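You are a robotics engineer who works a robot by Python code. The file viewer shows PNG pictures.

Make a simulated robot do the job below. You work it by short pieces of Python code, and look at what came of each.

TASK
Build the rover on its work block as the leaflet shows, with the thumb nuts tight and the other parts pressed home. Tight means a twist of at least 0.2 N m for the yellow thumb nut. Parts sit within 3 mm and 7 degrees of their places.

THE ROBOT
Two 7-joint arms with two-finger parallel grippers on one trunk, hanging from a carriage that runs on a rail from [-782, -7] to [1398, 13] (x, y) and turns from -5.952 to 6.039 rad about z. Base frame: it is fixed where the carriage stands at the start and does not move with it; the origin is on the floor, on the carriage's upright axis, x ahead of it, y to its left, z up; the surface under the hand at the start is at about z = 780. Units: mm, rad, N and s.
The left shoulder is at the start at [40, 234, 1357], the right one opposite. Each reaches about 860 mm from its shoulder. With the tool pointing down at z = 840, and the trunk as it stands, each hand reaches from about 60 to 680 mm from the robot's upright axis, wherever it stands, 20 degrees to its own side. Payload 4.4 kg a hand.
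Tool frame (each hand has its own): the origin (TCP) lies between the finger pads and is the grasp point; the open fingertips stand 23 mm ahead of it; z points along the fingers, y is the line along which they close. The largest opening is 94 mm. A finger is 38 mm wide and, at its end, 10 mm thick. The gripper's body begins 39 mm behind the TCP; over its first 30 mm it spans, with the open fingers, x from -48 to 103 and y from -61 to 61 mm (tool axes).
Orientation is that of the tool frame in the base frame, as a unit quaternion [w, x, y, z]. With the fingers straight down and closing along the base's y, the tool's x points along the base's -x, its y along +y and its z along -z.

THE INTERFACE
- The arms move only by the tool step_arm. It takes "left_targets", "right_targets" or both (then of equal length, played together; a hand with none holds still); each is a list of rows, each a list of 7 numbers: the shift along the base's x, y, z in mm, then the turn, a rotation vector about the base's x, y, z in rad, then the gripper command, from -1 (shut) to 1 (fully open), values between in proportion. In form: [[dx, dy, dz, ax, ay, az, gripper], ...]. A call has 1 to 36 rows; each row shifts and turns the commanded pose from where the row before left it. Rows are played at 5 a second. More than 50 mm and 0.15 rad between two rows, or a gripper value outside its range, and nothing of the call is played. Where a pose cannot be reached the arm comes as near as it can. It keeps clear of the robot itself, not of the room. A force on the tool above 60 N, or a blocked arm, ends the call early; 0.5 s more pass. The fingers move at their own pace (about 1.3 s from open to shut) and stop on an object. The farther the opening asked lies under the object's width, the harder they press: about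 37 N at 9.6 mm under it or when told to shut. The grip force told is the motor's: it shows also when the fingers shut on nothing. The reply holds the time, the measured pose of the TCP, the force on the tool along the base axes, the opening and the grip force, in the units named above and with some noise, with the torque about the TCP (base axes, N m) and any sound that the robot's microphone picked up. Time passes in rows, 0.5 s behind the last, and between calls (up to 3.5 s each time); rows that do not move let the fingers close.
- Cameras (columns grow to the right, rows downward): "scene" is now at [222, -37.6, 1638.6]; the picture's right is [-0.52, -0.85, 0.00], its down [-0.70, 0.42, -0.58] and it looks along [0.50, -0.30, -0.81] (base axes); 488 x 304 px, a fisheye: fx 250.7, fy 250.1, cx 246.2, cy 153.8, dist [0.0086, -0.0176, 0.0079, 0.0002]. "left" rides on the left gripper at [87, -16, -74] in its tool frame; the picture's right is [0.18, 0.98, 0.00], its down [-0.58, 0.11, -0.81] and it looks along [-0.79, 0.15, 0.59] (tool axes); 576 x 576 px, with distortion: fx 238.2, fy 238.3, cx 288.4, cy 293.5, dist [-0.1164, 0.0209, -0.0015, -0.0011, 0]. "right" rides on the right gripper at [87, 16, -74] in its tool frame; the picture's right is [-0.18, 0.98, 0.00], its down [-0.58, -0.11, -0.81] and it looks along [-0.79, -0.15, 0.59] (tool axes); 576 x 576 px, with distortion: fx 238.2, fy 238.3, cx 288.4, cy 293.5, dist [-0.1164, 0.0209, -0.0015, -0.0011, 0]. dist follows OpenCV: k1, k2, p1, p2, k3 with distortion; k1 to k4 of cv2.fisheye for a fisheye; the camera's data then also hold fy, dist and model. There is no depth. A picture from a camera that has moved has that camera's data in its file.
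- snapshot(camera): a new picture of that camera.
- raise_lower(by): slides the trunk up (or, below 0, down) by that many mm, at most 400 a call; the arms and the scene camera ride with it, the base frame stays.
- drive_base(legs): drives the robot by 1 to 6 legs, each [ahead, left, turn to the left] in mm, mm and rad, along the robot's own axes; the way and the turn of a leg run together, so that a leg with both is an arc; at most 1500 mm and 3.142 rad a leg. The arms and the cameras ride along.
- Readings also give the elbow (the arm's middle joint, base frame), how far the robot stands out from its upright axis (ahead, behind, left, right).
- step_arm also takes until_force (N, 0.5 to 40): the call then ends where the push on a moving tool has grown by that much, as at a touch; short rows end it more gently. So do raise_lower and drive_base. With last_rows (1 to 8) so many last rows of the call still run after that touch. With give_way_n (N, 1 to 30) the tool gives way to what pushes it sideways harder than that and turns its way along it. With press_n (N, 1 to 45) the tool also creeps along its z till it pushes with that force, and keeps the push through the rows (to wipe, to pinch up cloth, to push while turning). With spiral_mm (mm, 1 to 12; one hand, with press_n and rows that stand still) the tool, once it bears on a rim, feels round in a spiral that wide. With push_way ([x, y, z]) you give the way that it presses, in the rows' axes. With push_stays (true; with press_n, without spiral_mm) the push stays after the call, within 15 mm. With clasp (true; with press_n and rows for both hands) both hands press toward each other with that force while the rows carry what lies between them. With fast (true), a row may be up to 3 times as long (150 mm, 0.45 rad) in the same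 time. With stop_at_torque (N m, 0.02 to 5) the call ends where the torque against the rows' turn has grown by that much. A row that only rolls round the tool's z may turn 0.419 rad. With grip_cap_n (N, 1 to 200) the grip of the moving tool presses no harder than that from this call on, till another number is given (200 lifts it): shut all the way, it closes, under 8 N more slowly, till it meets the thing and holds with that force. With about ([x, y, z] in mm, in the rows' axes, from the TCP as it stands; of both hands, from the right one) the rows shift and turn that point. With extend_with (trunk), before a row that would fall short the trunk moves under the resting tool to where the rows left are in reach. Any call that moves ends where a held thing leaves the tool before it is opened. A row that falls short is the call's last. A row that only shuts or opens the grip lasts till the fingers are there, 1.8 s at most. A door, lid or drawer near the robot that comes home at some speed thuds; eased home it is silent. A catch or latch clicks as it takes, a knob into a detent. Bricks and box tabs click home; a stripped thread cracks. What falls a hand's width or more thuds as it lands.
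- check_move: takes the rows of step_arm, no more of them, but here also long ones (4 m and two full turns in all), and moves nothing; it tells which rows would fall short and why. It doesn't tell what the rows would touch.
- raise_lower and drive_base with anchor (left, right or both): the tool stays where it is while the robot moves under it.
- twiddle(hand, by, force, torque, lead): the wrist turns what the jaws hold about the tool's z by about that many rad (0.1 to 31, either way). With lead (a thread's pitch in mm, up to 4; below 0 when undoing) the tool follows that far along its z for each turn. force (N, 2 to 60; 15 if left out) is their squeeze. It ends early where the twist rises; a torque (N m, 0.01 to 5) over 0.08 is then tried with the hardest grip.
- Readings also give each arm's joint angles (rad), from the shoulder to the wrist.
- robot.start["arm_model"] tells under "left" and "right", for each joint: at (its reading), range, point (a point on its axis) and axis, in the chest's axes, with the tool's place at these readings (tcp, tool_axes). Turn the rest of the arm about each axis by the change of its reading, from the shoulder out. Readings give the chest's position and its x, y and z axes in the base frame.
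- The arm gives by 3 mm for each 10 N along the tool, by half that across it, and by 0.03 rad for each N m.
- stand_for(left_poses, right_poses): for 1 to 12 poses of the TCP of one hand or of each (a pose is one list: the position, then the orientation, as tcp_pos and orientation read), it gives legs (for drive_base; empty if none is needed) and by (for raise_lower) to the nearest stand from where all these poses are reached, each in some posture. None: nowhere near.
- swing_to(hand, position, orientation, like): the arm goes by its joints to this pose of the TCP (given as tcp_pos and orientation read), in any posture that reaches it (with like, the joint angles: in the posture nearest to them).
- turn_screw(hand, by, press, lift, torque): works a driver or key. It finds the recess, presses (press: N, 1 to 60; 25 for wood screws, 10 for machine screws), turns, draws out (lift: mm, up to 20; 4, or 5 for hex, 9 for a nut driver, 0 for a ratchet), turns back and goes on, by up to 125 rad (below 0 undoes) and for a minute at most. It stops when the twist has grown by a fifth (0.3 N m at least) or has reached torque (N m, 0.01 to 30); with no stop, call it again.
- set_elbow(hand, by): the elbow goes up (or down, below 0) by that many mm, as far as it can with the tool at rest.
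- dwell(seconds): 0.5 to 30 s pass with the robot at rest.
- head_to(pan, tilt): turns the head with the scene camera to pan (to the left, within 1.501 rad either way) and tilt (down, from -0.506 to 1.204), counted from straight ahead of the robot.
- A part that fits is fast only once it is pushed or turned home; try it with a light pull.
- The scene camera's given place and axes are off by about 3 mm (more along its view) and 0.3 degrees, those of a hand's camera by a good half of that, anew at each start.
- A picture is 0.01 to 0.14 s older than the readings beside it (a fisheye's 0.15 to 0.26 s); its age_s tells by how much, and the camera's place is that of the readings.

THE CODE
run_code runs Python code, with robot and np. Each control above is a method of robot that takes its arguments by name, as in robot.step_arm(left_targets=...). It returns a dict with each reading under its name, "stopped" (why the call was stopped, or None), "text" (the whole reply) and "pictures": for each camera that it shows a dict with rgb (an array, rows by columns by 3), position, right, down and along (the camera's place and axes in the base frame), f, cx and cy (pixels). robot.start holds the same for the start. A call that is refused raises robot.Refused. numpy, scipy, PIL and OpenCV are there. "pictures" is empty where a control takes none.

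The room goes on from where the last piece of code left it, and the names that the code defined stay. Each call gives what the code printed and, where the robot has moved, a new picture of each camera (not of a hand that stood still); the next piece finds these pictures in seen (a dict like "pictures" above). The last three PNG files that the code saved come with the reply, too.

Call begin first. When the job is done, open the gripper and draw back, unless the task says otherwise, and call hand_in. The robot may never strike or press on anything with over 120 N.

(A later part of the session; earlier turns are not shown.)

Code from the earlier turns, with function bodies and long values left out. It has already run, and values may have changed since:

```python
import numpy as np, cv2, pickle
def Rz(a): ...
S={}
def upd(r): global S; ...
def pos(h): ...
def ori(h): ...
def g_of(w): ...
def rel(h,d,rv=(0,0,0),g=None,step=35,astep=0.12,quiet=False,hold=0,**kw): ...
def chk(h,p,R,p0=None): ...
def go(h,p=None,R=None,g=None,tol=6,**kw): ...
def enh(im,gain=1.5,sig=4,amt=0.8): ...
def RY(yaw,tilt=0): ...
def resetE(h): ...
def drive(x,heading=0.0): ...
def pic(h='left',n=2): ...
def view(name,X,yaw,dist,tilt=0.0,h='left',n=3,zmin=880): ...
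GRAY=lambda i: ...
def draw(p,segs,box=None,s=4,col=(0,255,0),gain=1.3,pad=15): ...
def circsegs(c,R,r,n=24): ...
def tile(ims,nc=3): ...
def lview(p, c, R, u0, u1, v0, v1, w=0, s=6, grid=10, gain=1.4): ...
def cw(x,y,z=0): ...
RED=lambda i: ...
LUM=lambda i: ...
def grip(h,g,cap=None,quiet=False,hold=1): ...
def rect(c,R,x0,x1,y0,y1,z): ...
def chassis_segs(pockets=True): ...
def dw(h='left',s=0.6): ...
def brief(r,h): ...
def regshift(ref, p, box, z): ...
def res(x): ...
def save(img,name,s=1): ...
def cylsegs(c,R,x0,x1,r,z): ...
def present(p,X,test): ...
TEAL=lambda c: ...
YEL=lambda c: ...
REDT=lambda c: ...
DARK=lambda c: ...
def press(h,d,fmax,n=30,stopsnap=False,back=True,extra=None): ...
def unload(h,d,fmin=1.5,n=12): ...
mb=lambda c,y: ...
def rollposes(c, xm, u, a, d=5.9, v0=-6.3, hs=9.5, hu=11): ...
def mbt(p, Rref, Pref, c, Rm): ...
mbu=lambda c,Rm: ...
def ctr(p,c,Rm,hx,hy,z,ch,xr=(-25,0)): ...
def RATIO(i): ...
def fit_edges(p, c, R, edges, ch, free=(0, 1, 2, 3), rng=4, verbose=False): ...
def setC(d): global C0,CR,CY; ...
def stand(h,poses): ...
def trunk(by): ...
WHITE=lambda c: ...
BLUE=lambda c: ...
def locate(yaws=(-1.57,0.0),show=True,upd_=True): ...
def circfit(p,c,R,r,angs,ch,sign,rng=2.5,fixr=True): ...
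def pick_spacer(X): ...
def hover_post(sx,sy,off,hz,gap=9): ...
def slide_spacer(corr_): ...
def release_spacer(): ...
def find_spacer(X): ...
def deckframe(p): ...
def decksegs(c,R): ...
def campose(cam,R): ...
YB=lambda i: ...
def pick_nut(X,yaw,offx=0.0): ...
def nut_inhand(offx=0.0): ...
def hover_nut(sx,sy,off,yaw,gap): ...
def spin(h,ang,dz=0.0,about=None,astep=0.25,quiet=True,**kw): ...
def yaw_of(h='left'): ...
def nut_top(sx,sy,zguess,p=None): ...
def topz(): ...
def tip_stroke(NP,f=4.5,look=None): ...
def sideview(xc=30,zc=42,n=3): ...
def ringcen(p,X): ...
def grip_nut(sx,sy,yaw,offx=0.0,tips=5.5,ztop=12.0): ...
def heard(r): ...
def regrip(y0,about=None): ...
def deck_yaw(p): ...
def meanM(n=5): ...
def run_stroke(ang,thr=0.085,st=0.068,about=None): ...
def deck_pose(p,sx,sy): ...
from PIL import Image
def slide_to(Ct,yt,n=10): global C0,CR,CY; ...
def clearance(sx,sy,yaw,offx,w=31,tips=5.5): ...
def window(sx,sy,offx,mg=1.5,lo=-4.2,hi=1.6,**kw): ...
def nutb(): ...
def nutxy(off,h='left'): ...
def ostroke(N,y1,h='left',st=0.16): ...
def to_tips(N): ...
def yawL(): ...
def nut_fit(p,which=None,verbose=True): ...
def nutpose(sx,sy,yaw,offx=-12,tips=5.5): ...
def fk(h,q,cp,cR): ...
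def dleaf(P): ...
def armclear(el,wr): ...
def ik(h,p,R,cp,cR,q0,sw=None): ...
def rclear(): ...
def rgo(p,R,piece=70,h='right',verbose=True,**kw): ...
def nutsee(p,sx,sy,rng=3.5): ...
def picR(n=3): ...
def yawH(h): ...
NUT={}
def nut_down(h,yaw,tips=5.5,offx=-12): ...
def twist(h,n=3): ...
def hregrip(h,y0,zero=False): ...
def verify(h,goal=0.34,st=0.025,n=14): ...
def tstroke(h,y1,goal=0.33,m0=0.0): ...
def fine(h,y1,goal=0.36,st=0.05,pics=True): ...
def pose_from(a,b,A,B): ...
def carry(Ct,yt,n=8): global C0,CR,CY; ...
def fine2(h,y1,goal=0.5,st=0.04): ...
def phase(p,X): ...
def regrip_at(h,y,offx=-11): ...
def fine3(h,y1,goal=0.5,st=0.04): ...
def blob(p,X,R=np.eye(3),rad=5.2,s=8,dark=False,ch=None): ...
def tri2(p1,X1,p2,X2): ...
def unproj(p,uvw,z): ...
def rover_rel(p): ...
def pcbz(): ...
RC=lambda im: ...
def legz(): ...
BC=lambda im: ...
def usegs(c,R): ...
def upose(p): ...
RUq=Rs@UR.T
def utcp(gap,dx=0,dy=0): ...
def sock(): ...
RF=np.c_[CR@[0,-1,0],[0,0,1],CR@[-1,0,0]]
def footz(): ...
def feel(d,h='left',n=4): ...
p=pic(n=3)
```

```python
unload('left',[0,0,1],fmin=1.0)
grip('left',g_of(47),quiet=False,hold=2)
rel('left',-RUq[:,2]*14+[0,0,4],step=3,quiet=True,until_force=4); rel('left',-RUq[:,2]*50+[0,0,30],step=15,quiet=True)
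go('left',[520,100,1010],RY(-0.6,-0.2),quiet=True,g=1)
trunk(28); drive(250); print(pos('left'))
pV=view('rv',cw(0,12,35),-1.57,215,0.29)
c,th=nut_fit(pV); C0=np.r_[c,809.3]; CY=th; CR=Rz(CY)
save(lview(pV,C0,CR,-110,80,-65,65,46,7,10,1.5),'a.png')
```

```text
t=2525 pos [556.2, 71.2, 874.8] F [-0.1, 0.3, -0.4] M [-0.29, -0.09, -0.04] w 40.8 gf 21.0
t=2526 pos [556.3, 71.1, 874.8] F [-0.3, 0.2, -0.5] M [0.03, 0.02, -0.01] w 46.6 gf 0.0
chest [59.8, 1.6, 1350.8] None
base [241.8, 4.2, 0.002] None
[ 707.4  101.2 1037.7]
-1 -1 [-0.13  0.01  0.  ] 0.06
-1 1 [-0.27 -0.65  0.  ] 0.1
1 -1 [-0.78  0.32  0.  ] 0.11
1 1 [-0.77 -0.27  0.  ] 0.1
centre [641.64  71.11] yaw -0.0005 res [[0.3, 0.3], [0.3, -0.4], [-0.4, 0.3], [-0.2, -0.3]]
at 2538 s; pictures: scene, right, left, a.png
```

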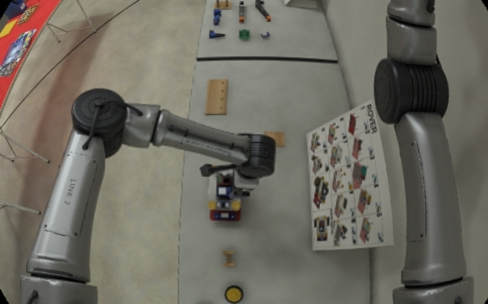

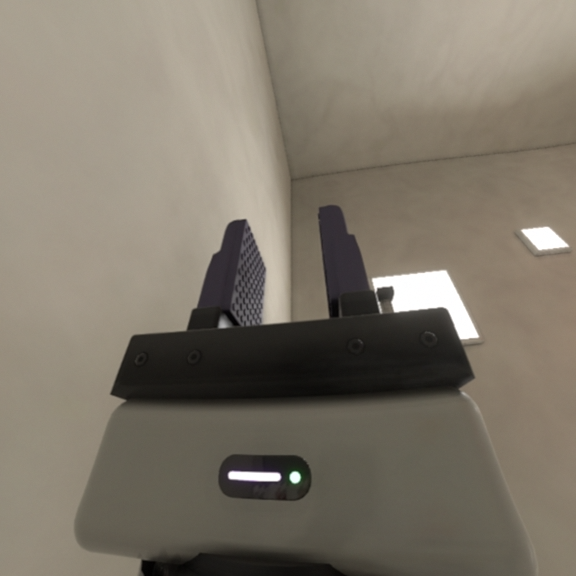

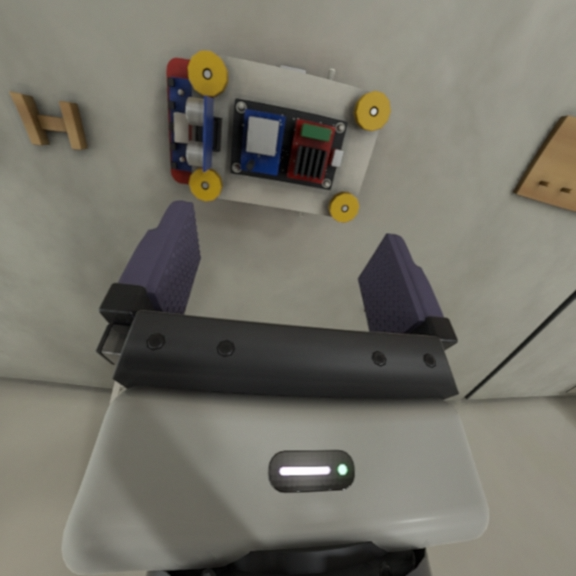

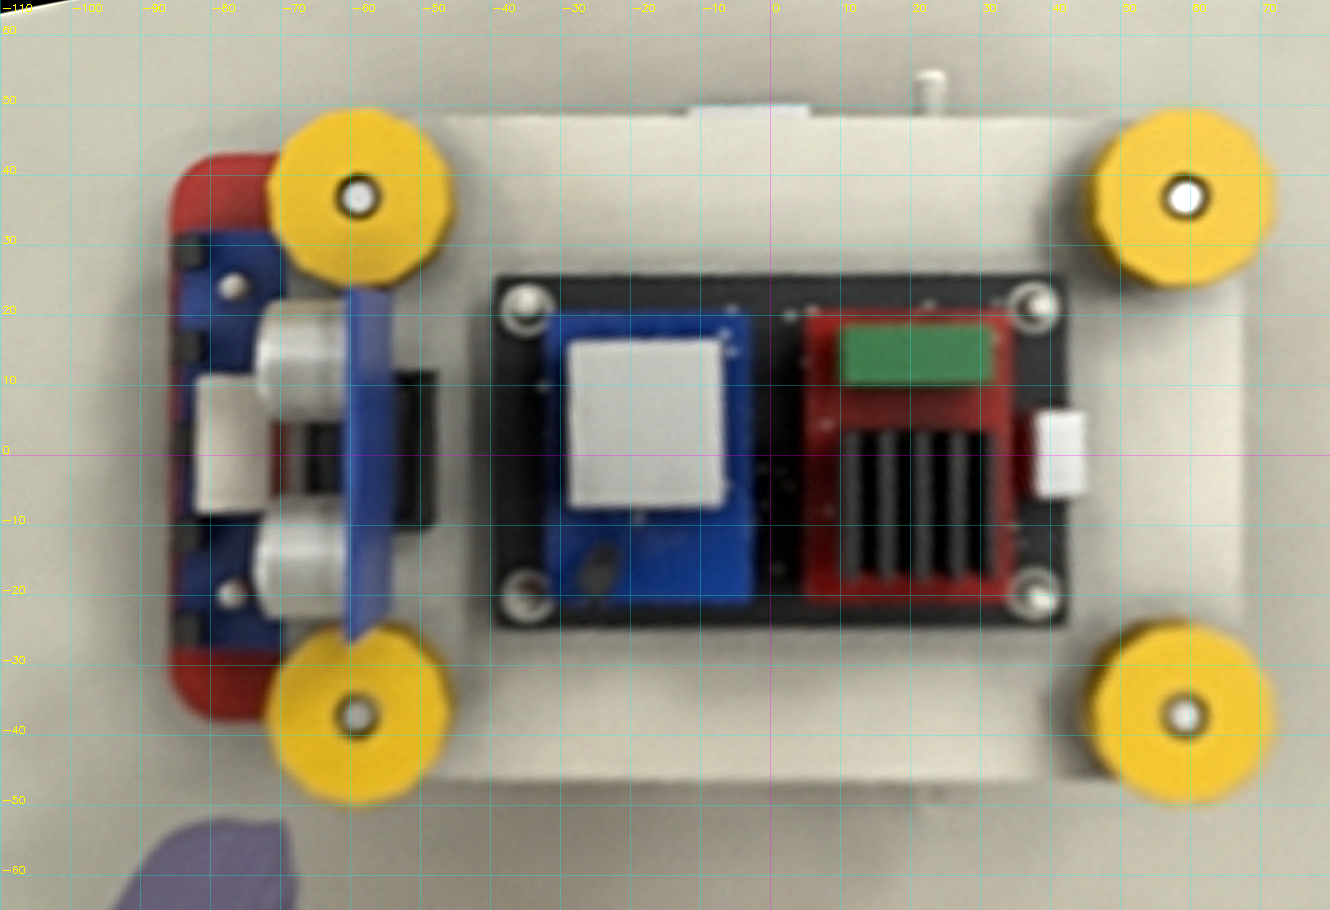

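```python
print(S['left_joint angles'],S['left_elbow'])
go('left',[670,200,1000],RY(-1.57,0),quiet=True)
r=upd(robot.set_elbow(hand='left',by=-120)); resetE('left'); print(S['left_joint angles'],S['left_elbow'])
R=RY(-np.pi/2,-0.8); pt=campose(cw(28.5,200,18),R); print(pt)
go('left',[pt[0],pt[1]+20,930],RY(-np.pi/2,-0.5),quiet=True)
go('left',pt,R,hold=2,quiet=True,step=15,until_force=4); pS=pic(n=4)
go('left',[pt[0],pt[1]+20,960],RY(-np.pi/2,-0.3),quiet=True)
RS=np.c_[CR@[-1,0,0],[0,0,1],CR@[0,1,0]]
save(lview(pS,cw(0,60.5,0),RS,-50,-5,-10,40,0,20,2,1.3),'a.png')
save(lview(pS,cw(0,50,0),RS,-85,110,-32,80,0,8,10,1.4),'b.png')
```

```text
[1.375, 0.155, -2.037, 1.731, 1.306, -1.421, 0.106] [648.6, 270.9, 1268.5]
[0.962, 0.806, -1.381, 2.005, 1.086, -1.513, -0.403] [519.3, 486.5, 1196.2]
[686.465 158.507 837.817]
at 2548 s; pictures: scene, left, a.png, b.png
```

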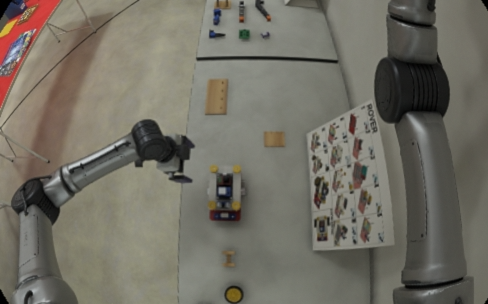

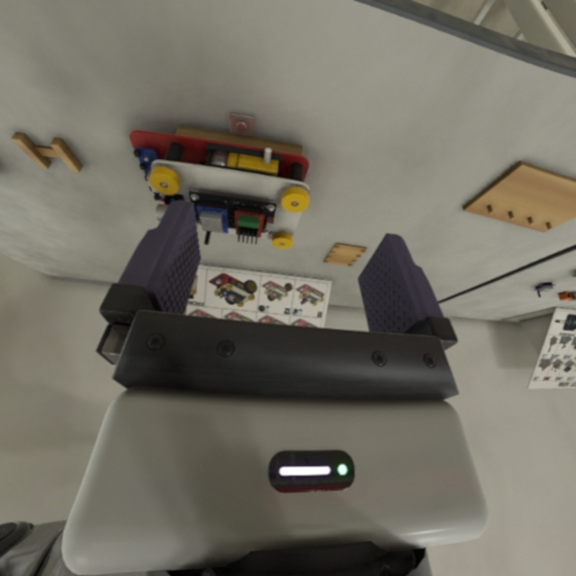

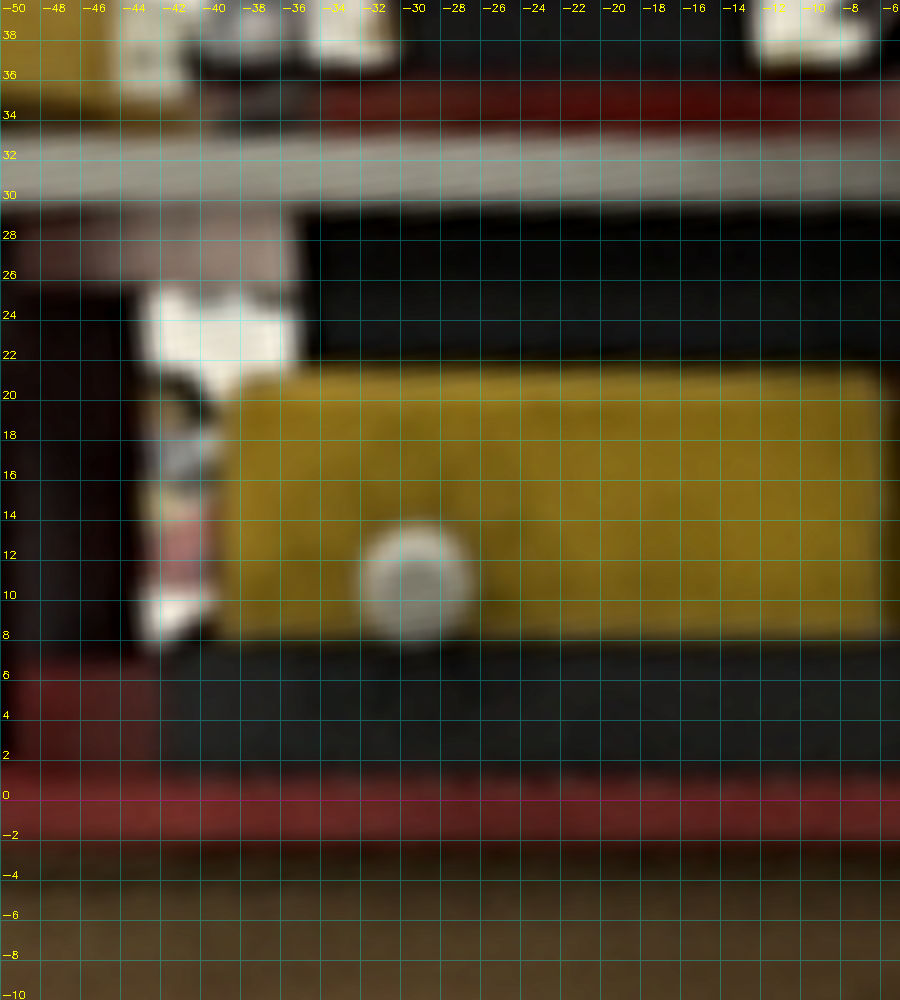

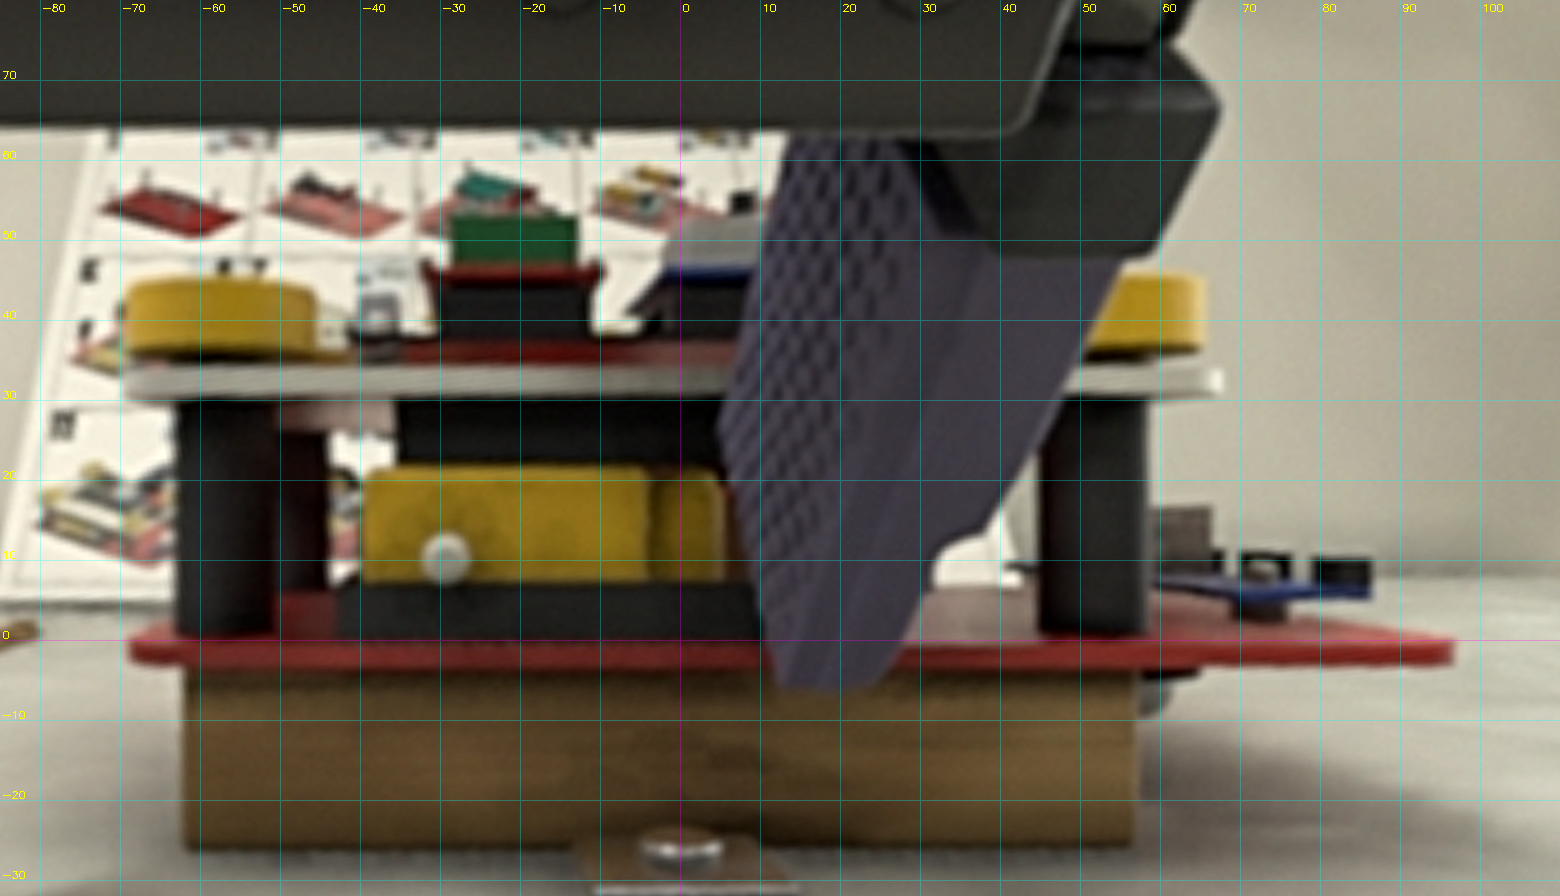

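```python
go('left',[640,170,990],RY(-2.2),quiet=True)
drive(-200); print(pos('left'))
XW1=np.array([227,134,800.])
pW1=view('w1',XW1,-2.6,165,0.29,zmin=860)
def wheelfit(p,X,R=np.eye(3),angs=None,r=29.3,rng=3.5,fixr=False):
    return circfit(p,X,R,r,np.linspace(0,2*np.pi,36,endpoint=False) if angs is None else angs,GRAY,1,rng,fixr)
cW1,r_,e=wheelfit(pW1,XW1,rng=4); print(cW1,r_,e)
save(lview(pW1,cW1,np.eye(3),-40,40,-40,40,0,10,5,1.8),'a.png')
aW=np.radians(50); RWp=RY(-np.pi,aW)
def wheel_tcp(c,R,delta=2.0,wk=1.5):
    v=R[:,2].copy(); v[2]=0; v/=np.linalg.norm(v)   # the way the tool leans toward
    return np.r_[c[:2],780+wk]-v*delta+R[:,0]*19-R[:,2]*23
TW=wheel_tcp(cW1,RWp); print(TW,chk('left',TW+[0,0,60],RWp),chk('left',TW,RWp))
```

```text
base [-204.2, -3.4, 0.011] None
[190.8 168.9 990.5]
[227.219 134.399 800.   ] 29.630435269427405 0.0369747381007797
[219.813 134.399 810.839] every row is in reach every row is in reach
at 2555 s; pictures: scene, right, left, a.png
```

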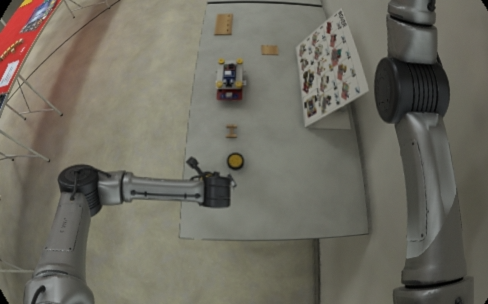

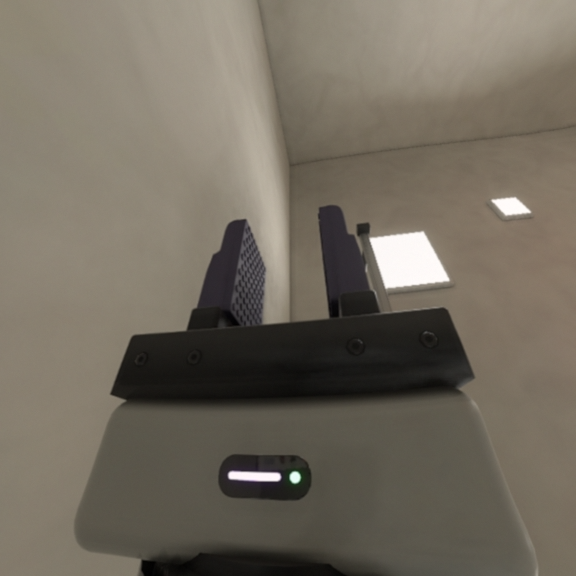

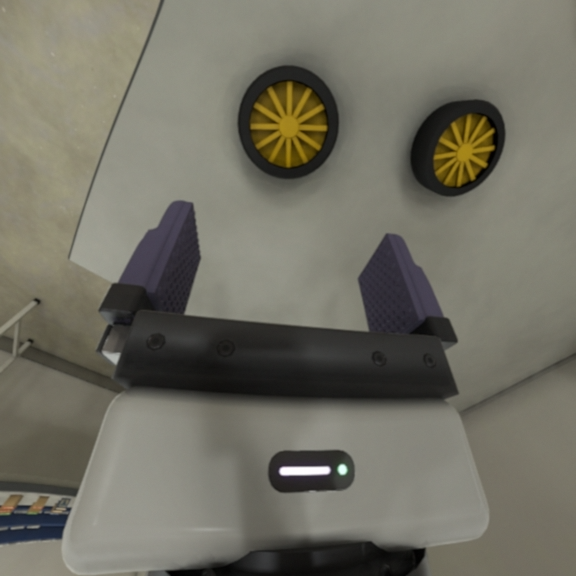

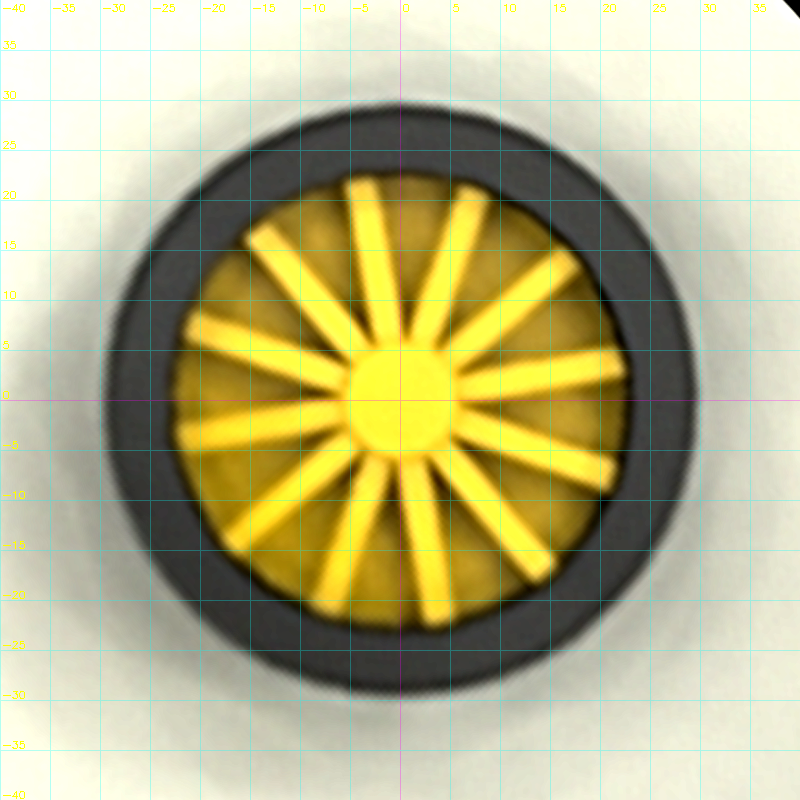

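```python
go('left',TW+[-20,0,100],RY(-np.pi,0.4),quiet=True,g=g_of(70))
go('left',TW+[0,0,60],RWp,quiet=True,hold=1)
go('left',TW+[0,0,28],RWp,quiet=True,step=10,hold=2,until_force=4)
p=pic(n=3)
YC=lambda im:(im[...,0].astype(float)-im[...,2])/(im.sum(-1)+30.)*300
FA=np.r_[np.linspace(-0.9,0.9,10),np.pi+np.linspace(-0.7,0.7,8)]
c2,r_,e=wheelfit(p,cW1,angs=FA,r=29.5,fixr=True); print(c2-cW1,e)
save(draw(p,circsegs(cW1,np.eye(3),29.5,36)+circsegs(cW1,np.eye(3),6,16),box=(190,170,390,330),s=6,gain=1.5),'a.png'); print(S['left_joint angles'])
```

```text
[-0.401  0.822  0.   ] 0.06778821771344243
[0.859, 0.552, -1.967, 1.766, -0.229, -1.258, -1.168]
at 2560 s; pictures: scene, left, a.png
```

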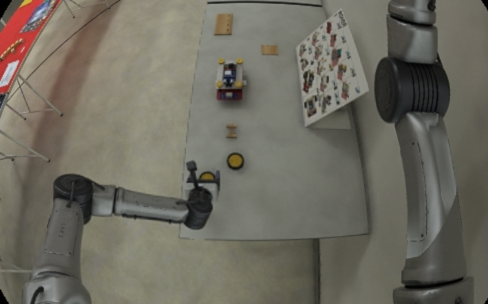

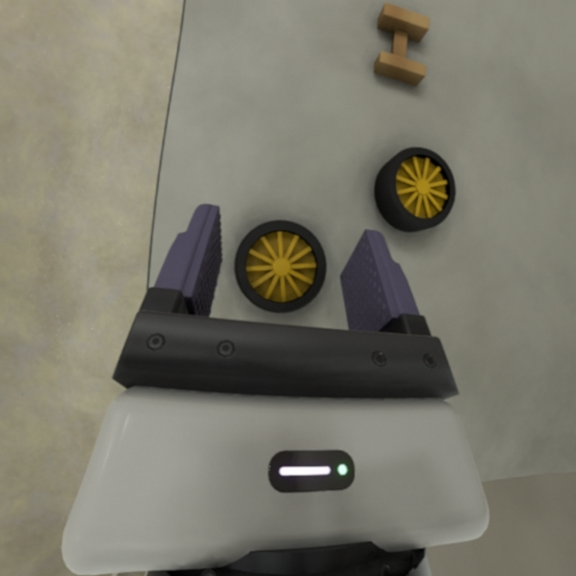

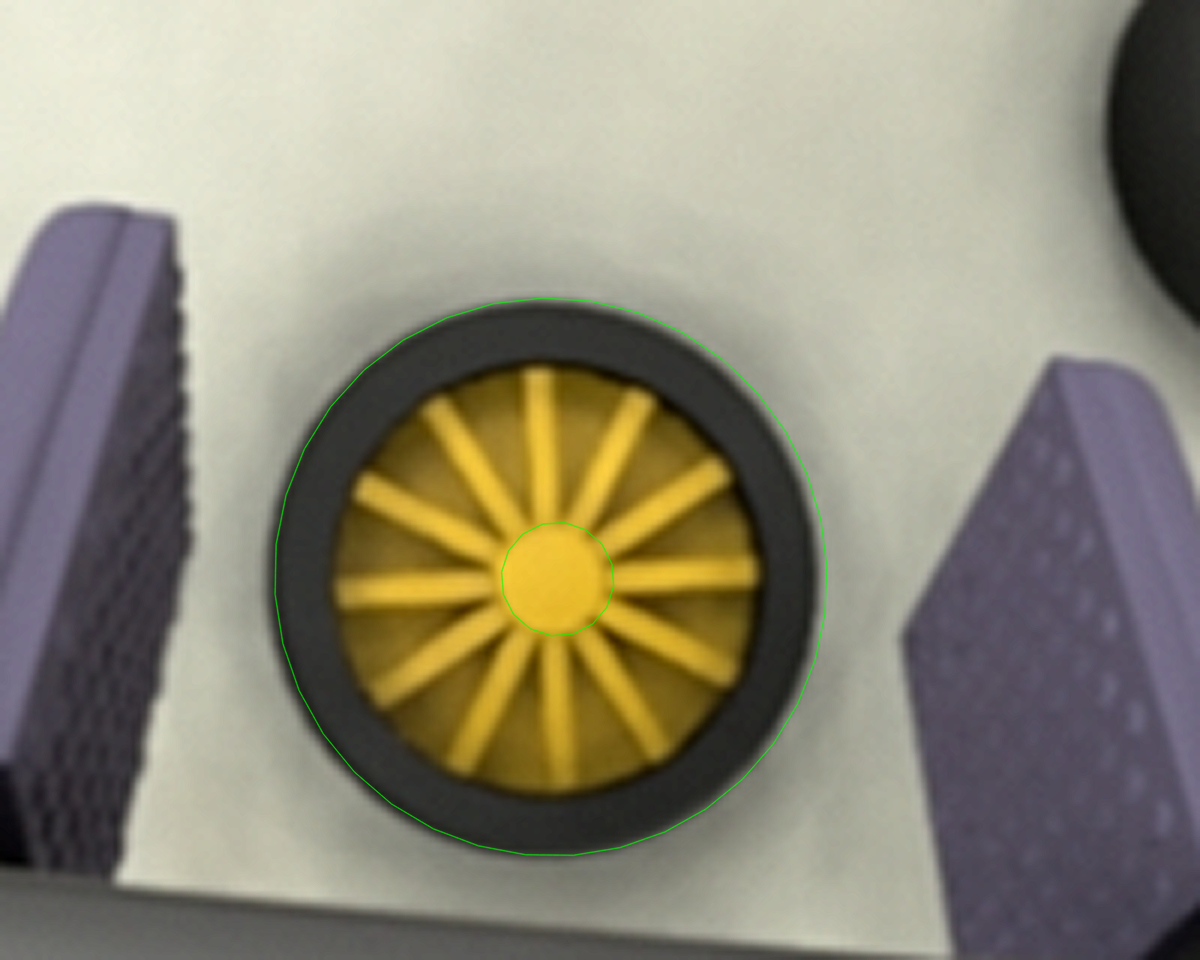

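```python
rel('left',(c2-cW1)*0.7,quiet=True)
r=rel('left',[0,0,-28],step=4,until_force=3,quiet=True,hold=2); assert not r.get('stopped')
grip('left',-1,cap=200,hold=3)
p0=pic(n=3); c0,r_,e=wheelfit(p0,c2,angs=FA,r=29.5,fixr=False); print(c0,r_,e)
WL=p0['R'].T@(c0-p0['tcp']); WR=p0['R'].T@Rz(0); print('outer face centre in tool',WL)
rel('left',[0,0,20],step=5,quiet=True); rel('left',[0,0,70],quiet=True,hold=2)
def wpose(p): return p['tcp']+p['R']@WL,p['R']@WR
p=pic(n=3); c,Rw=wpose(p); c1,r_,e=wheelfit(p,c,Rw,angs=FA,r=29.5); print(Rw.T@(c1-c),r_,e)
save(tile([lview(q,*wpose(q),-36,36,-36,36,0,11,5,1.8) for q in(p0,p)],2),'a.png')
```

```text
t=2564 pos [220.3, 135.1, 812.1] F [0.2, -0.1, 0.2] M [0.0, 0.04, 0.03] w 57.8 gf 36.1
[227.232 135.708 800.   ] 29.730299246679905 0.03415817663533165
outer face centre in tool [-3.869 -0.075 13.173]
[ 0.016 -0.024  0.   ] 29.67931452447072 0.026625983574741365
at 2567 s; pictures: scene, left, a.png
```

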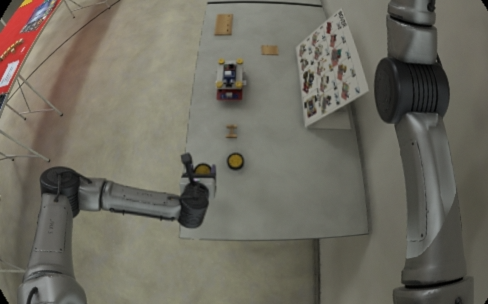

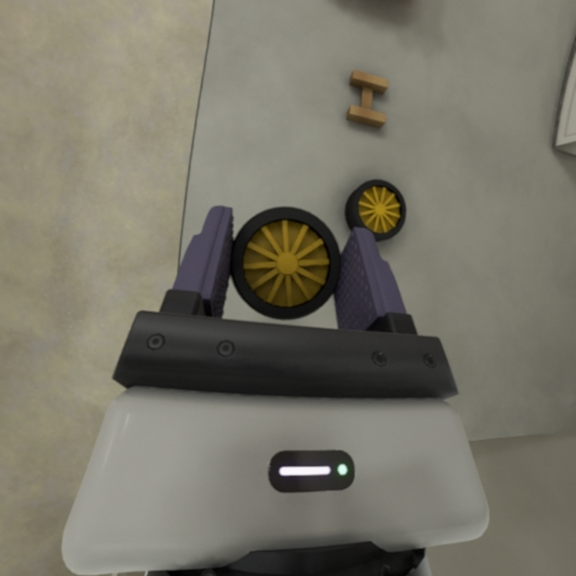

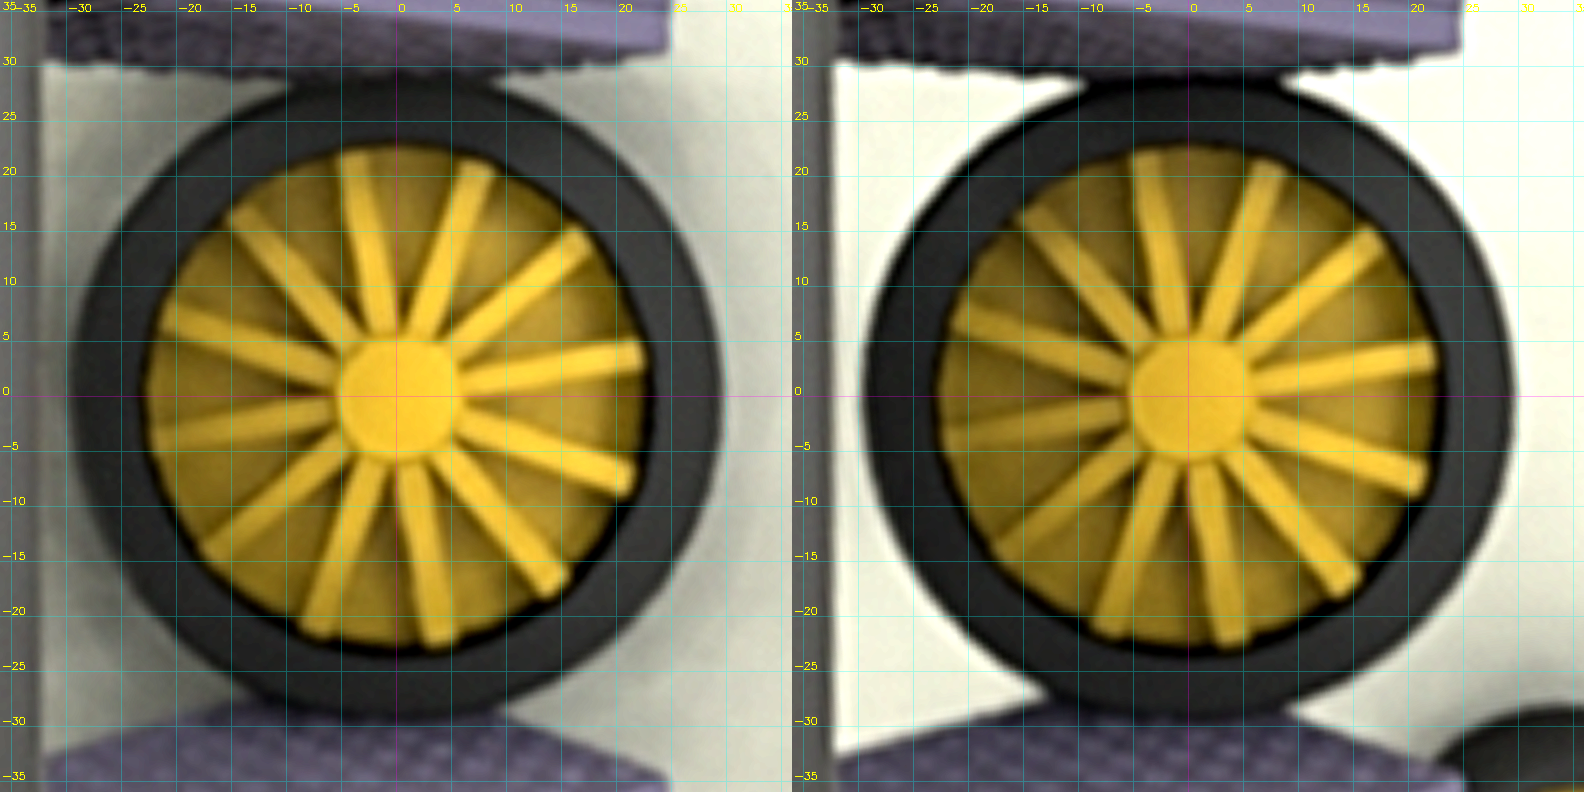

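```python
RWq=RY(-np.pi/2+CY,aW-np.pi/2); print(np.round(RWq@WR,3))
go('left',[260,200,960],RY(-2.4,0.1),quiet=True)
go('left',[310,250,960],RWq,quiet=True)
drive(160,0.0); trunk(1385-S['chest position'][2]); print(pos('left'),S['left_joint angles'],S['stands out'],pos('right'))
rgo([860,-150,1300],RY(0,-0.9))
rgo([750,-60,1080],RY(0.4,-0.25),g=g_of(34))
p_,R_=nutpose(1,-1,1.7)
rgo(p_+[0,0,100],R_)
pr=picR(4); Image.fromarray(enh(pr['rgb'],1.4)).resize((1100,1100),Image.LANCZOS).save('a.png')
```

```text
[[ 0.    -1.    -0.003]
 [ 0.003 -0.003  1.   ]
 [-1.    -0.     0.003]]
base [161.4, 1.9, 0.009] None
chest [160.6, 0.6, 1381.1] None
[674.7 251.8 992. ] [0.831, 0.869, -1.204, 1.496, 1.803, -1.009, -1.267] [772.0, 94.0, 580.0, 306.0] [ 911.5 -193.  1658.5]
clear (leaflet, wall) [[267.0, 173.0], [232.0, 171.0], [196.0, 176.0], [170.0, 178.0], [147.0, 182.0], [126.0, 181.0]] elbow [512.6, -232.0, 1169.3]
clear (leaflet, wall) [[116.0, 187.0], [113.0, 196.0], [111.0, 204.0], [112.0, 212.0]] elbow [447.2, -201.5, 1098.0]
clear (leaflet, wall) [[108.0, 207.0], [107.0, 205.0], [108.0, 203.0], [115.0, 210.0], [122.0, 216.0]] elbow [460.3, -196.7, 1109.3]
at 2594 s; pictures: scene, right, left, a.png
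```

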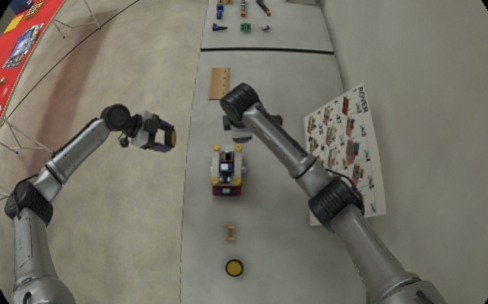

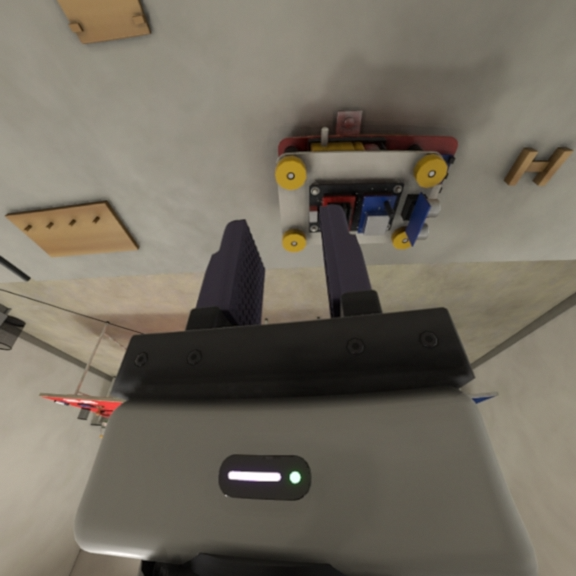

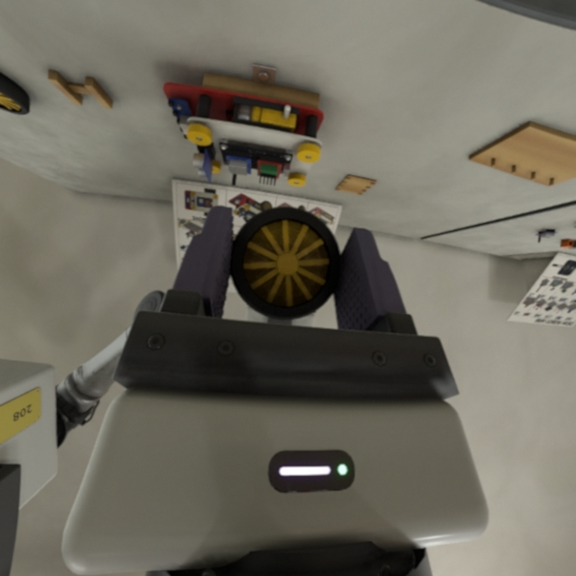

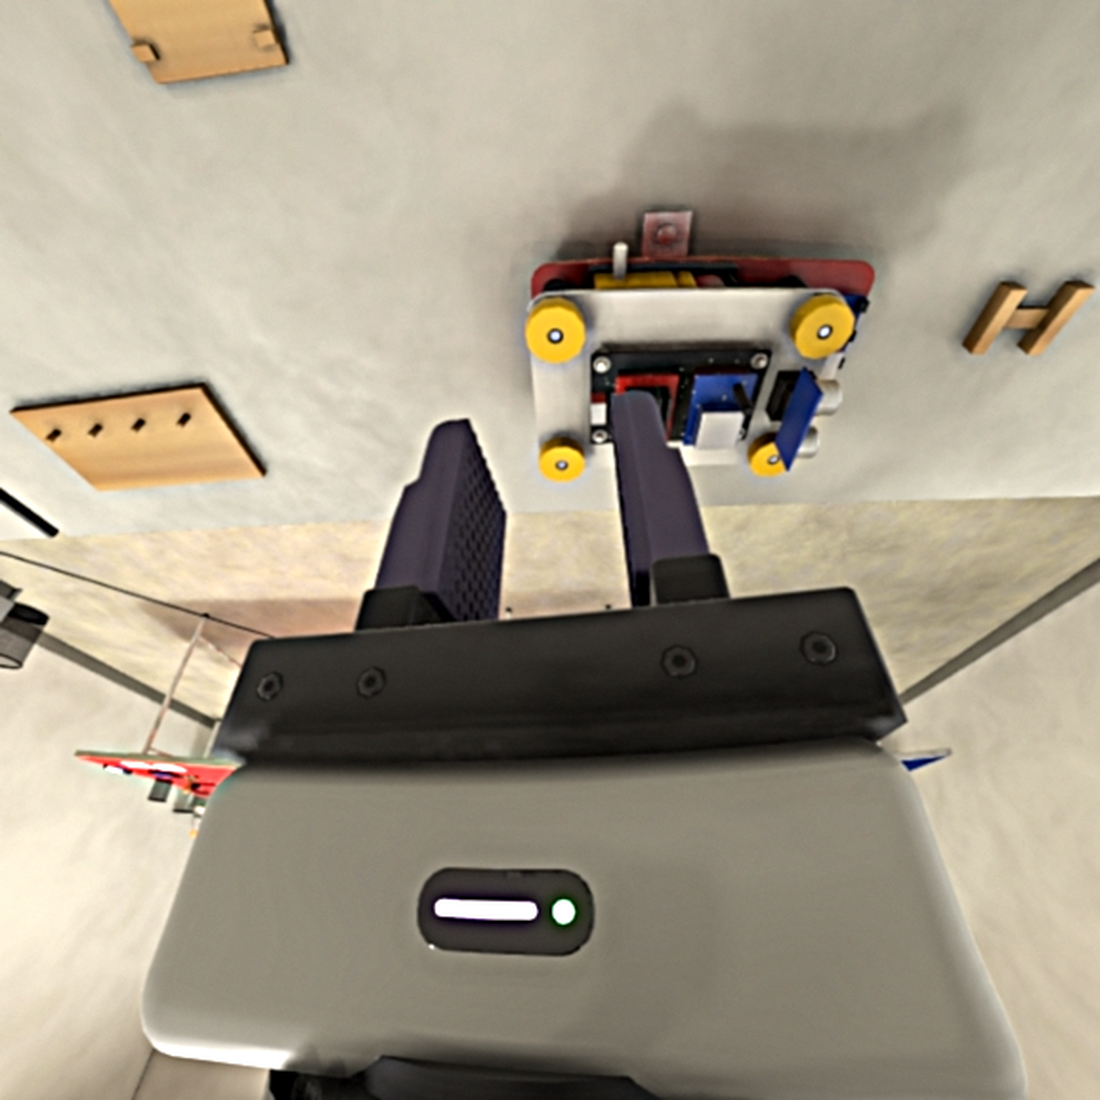

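```python
def wtcp(gap,dx=0,dz=0): return cw(29.3+dx,60.5+gap+20,10.5+dz)-RWq@WL
go('left',wtcp(40,0,70),RWq,quiet=True,hold=1)
pr=picR(4); cwh=pos('left')+ori('left')@WL-np.array([0,20,0])
RSm=np.c_[CR@[1,0,0],[0,0,1],CR@[0,-1,0]]
save(lview(pr,cwh,RSm,-36,36,-36,36,0,11,5,2.2),'a.png')
go('left',wtcp(12,0,42),RWq,quiet=True,step=10,hold=2,until_force=4)
p=pic(n=4); c,Rw=wpose(p); print('wheel outer centre',CR.T@(c-C0),'axis',CR.T@Rw[:,2])
RS=np.c_[CR@[-1,0,0],[0,0,1],CR@[0,1,0]]
save(lview(p,cw(0,60.5,0),RS,-50,-8,-8,30,0,20,2,1.3),'b.png')
```

```text
wheel outer centre [28.781 93.058 53.057] axis [-0.002  1.     0.004]
at 2598 s; pictures: scene, left, a.png, b.png
```

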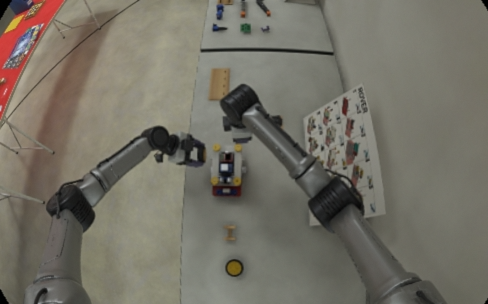

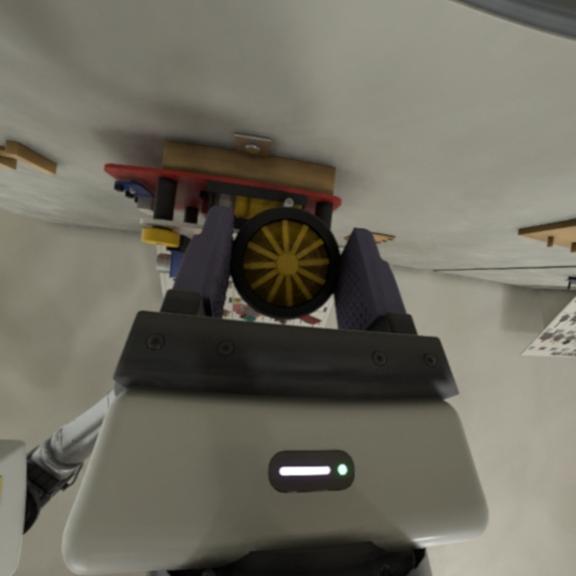

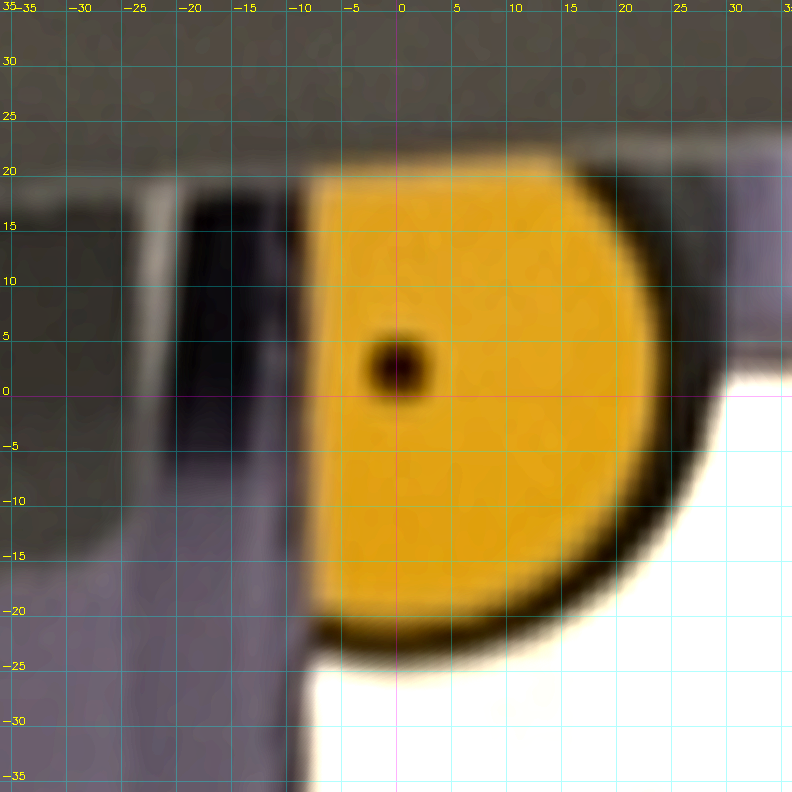

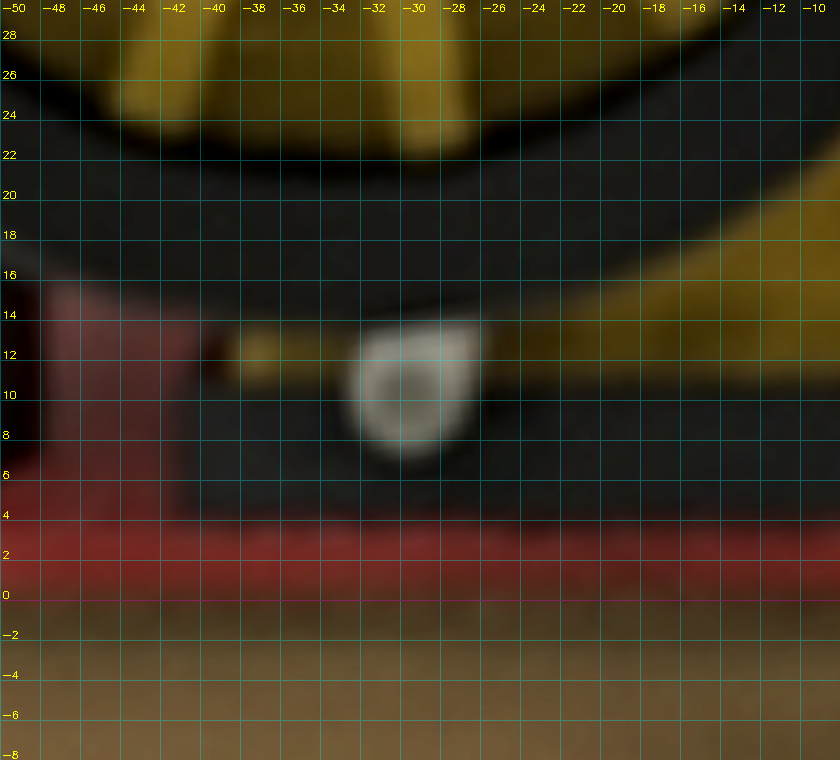

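```python
p_,R_=nutpose(1,-1,2.4); rgo(p_+[0,0,60],R_)
p_,R_=nutpose(1,-1,3.05); rgo(p_+[0,0,30],R_); rgo(p_+[0,0,15],R_,hold=2)
pr=picR(); cn=nutsee(pr,1,-1,5.5); cn=cn-R_[:,0]*2.6-R_[:,1]*1.5; print(cn-cw(59,-37,47))
assert np.linalg.norm(cn-cw(59,-37,47))<3.5
NUT['right']=0.7*cn[:2]+0.3*cw(59,-37)[:2]
nut_down('right',3.05); print(twist('right',3),rclear())
p=pic(n=4); c,Rw=wpose(p); print('wheel outer centre',CR.T@(c-C0),'axis',CR.T@Rw[:,2])
save(lview(p,cw(0,60.5,0),RS,-50,-8,-8,30,0,20,2,1.3),'b.png')
```

```text
clear (leaflet, wall) [[122.0, 212.0], [123.0, 211.0], [130.0, 214.0]] elbow [474.5, -199.0, 1129.5]
clear (leaflet, wall) [[134.0, 217.0], [139.0, 220.0], [142.0, 223.0]] elbow [485.3, -189.9, 1137.9]
clear (leaflet, wall) [[148.0, 231.0]] elbow [484.0, -181.7, 1136.5]
nut 1 -1 seen off by [ 5.77 -0.13  0.  ] res 0.07
[3.314 1.602 0.   ]
Traceback (most recent call last):
  File "code196", line 4, in <module>
    assert np.linalg.norm(cn-cw(59,-37,47))<3.5
           ^^^^^^^^^^^^^^^^^^^^^^^^^^^^^^^^^^^^
AssertionError
at 2605 s; pictures: scene, right
```

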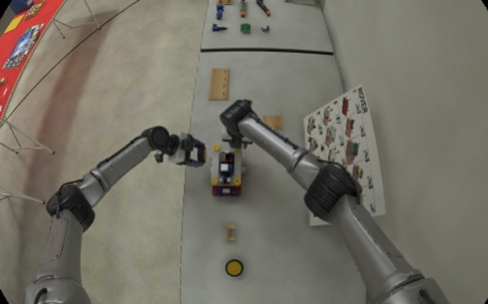

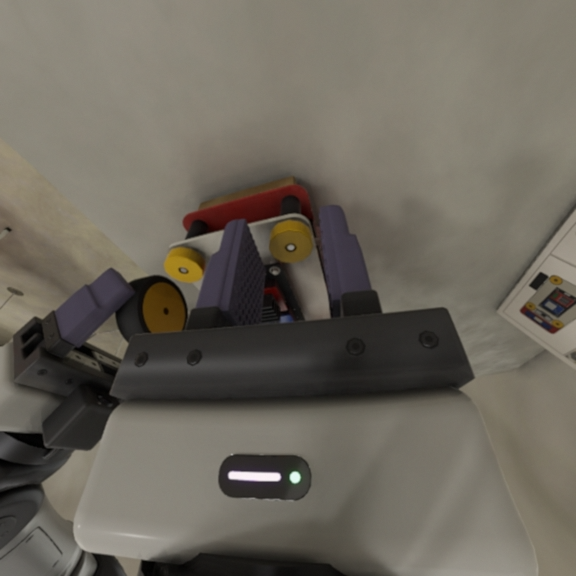

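```python
NUT['right']=cw(59,-37)[:2]+[1.8,1.0]
nut_down('right',3.05); print(twist('right',3),rclear())
p=pic(n=4); c,Rw=wpose(p); print('wheel outer centre',CR.T@(c-C0),'axis',CR.T@Rw[:,2])
save(lview(p,cw(0,60.5,0),RS,-50,-8,-8,30,0,20,2,1.3),'b.png')
```

```text
t=2608 pos [714.2, 34.5, 872.8] F [0.0, -0.6, 0.6] M [-0.04, 0.01, 0.03] w 24.6 gf 36.7
(-0.011027739949803177, array([-0.1, -0.9, -0.3])) [156. 241.]
wheel outer centre [28.851 93.057 53.101] axis [-0.003  1.     0.003]
at 2610 s; pictures: scene, right, b.png
```

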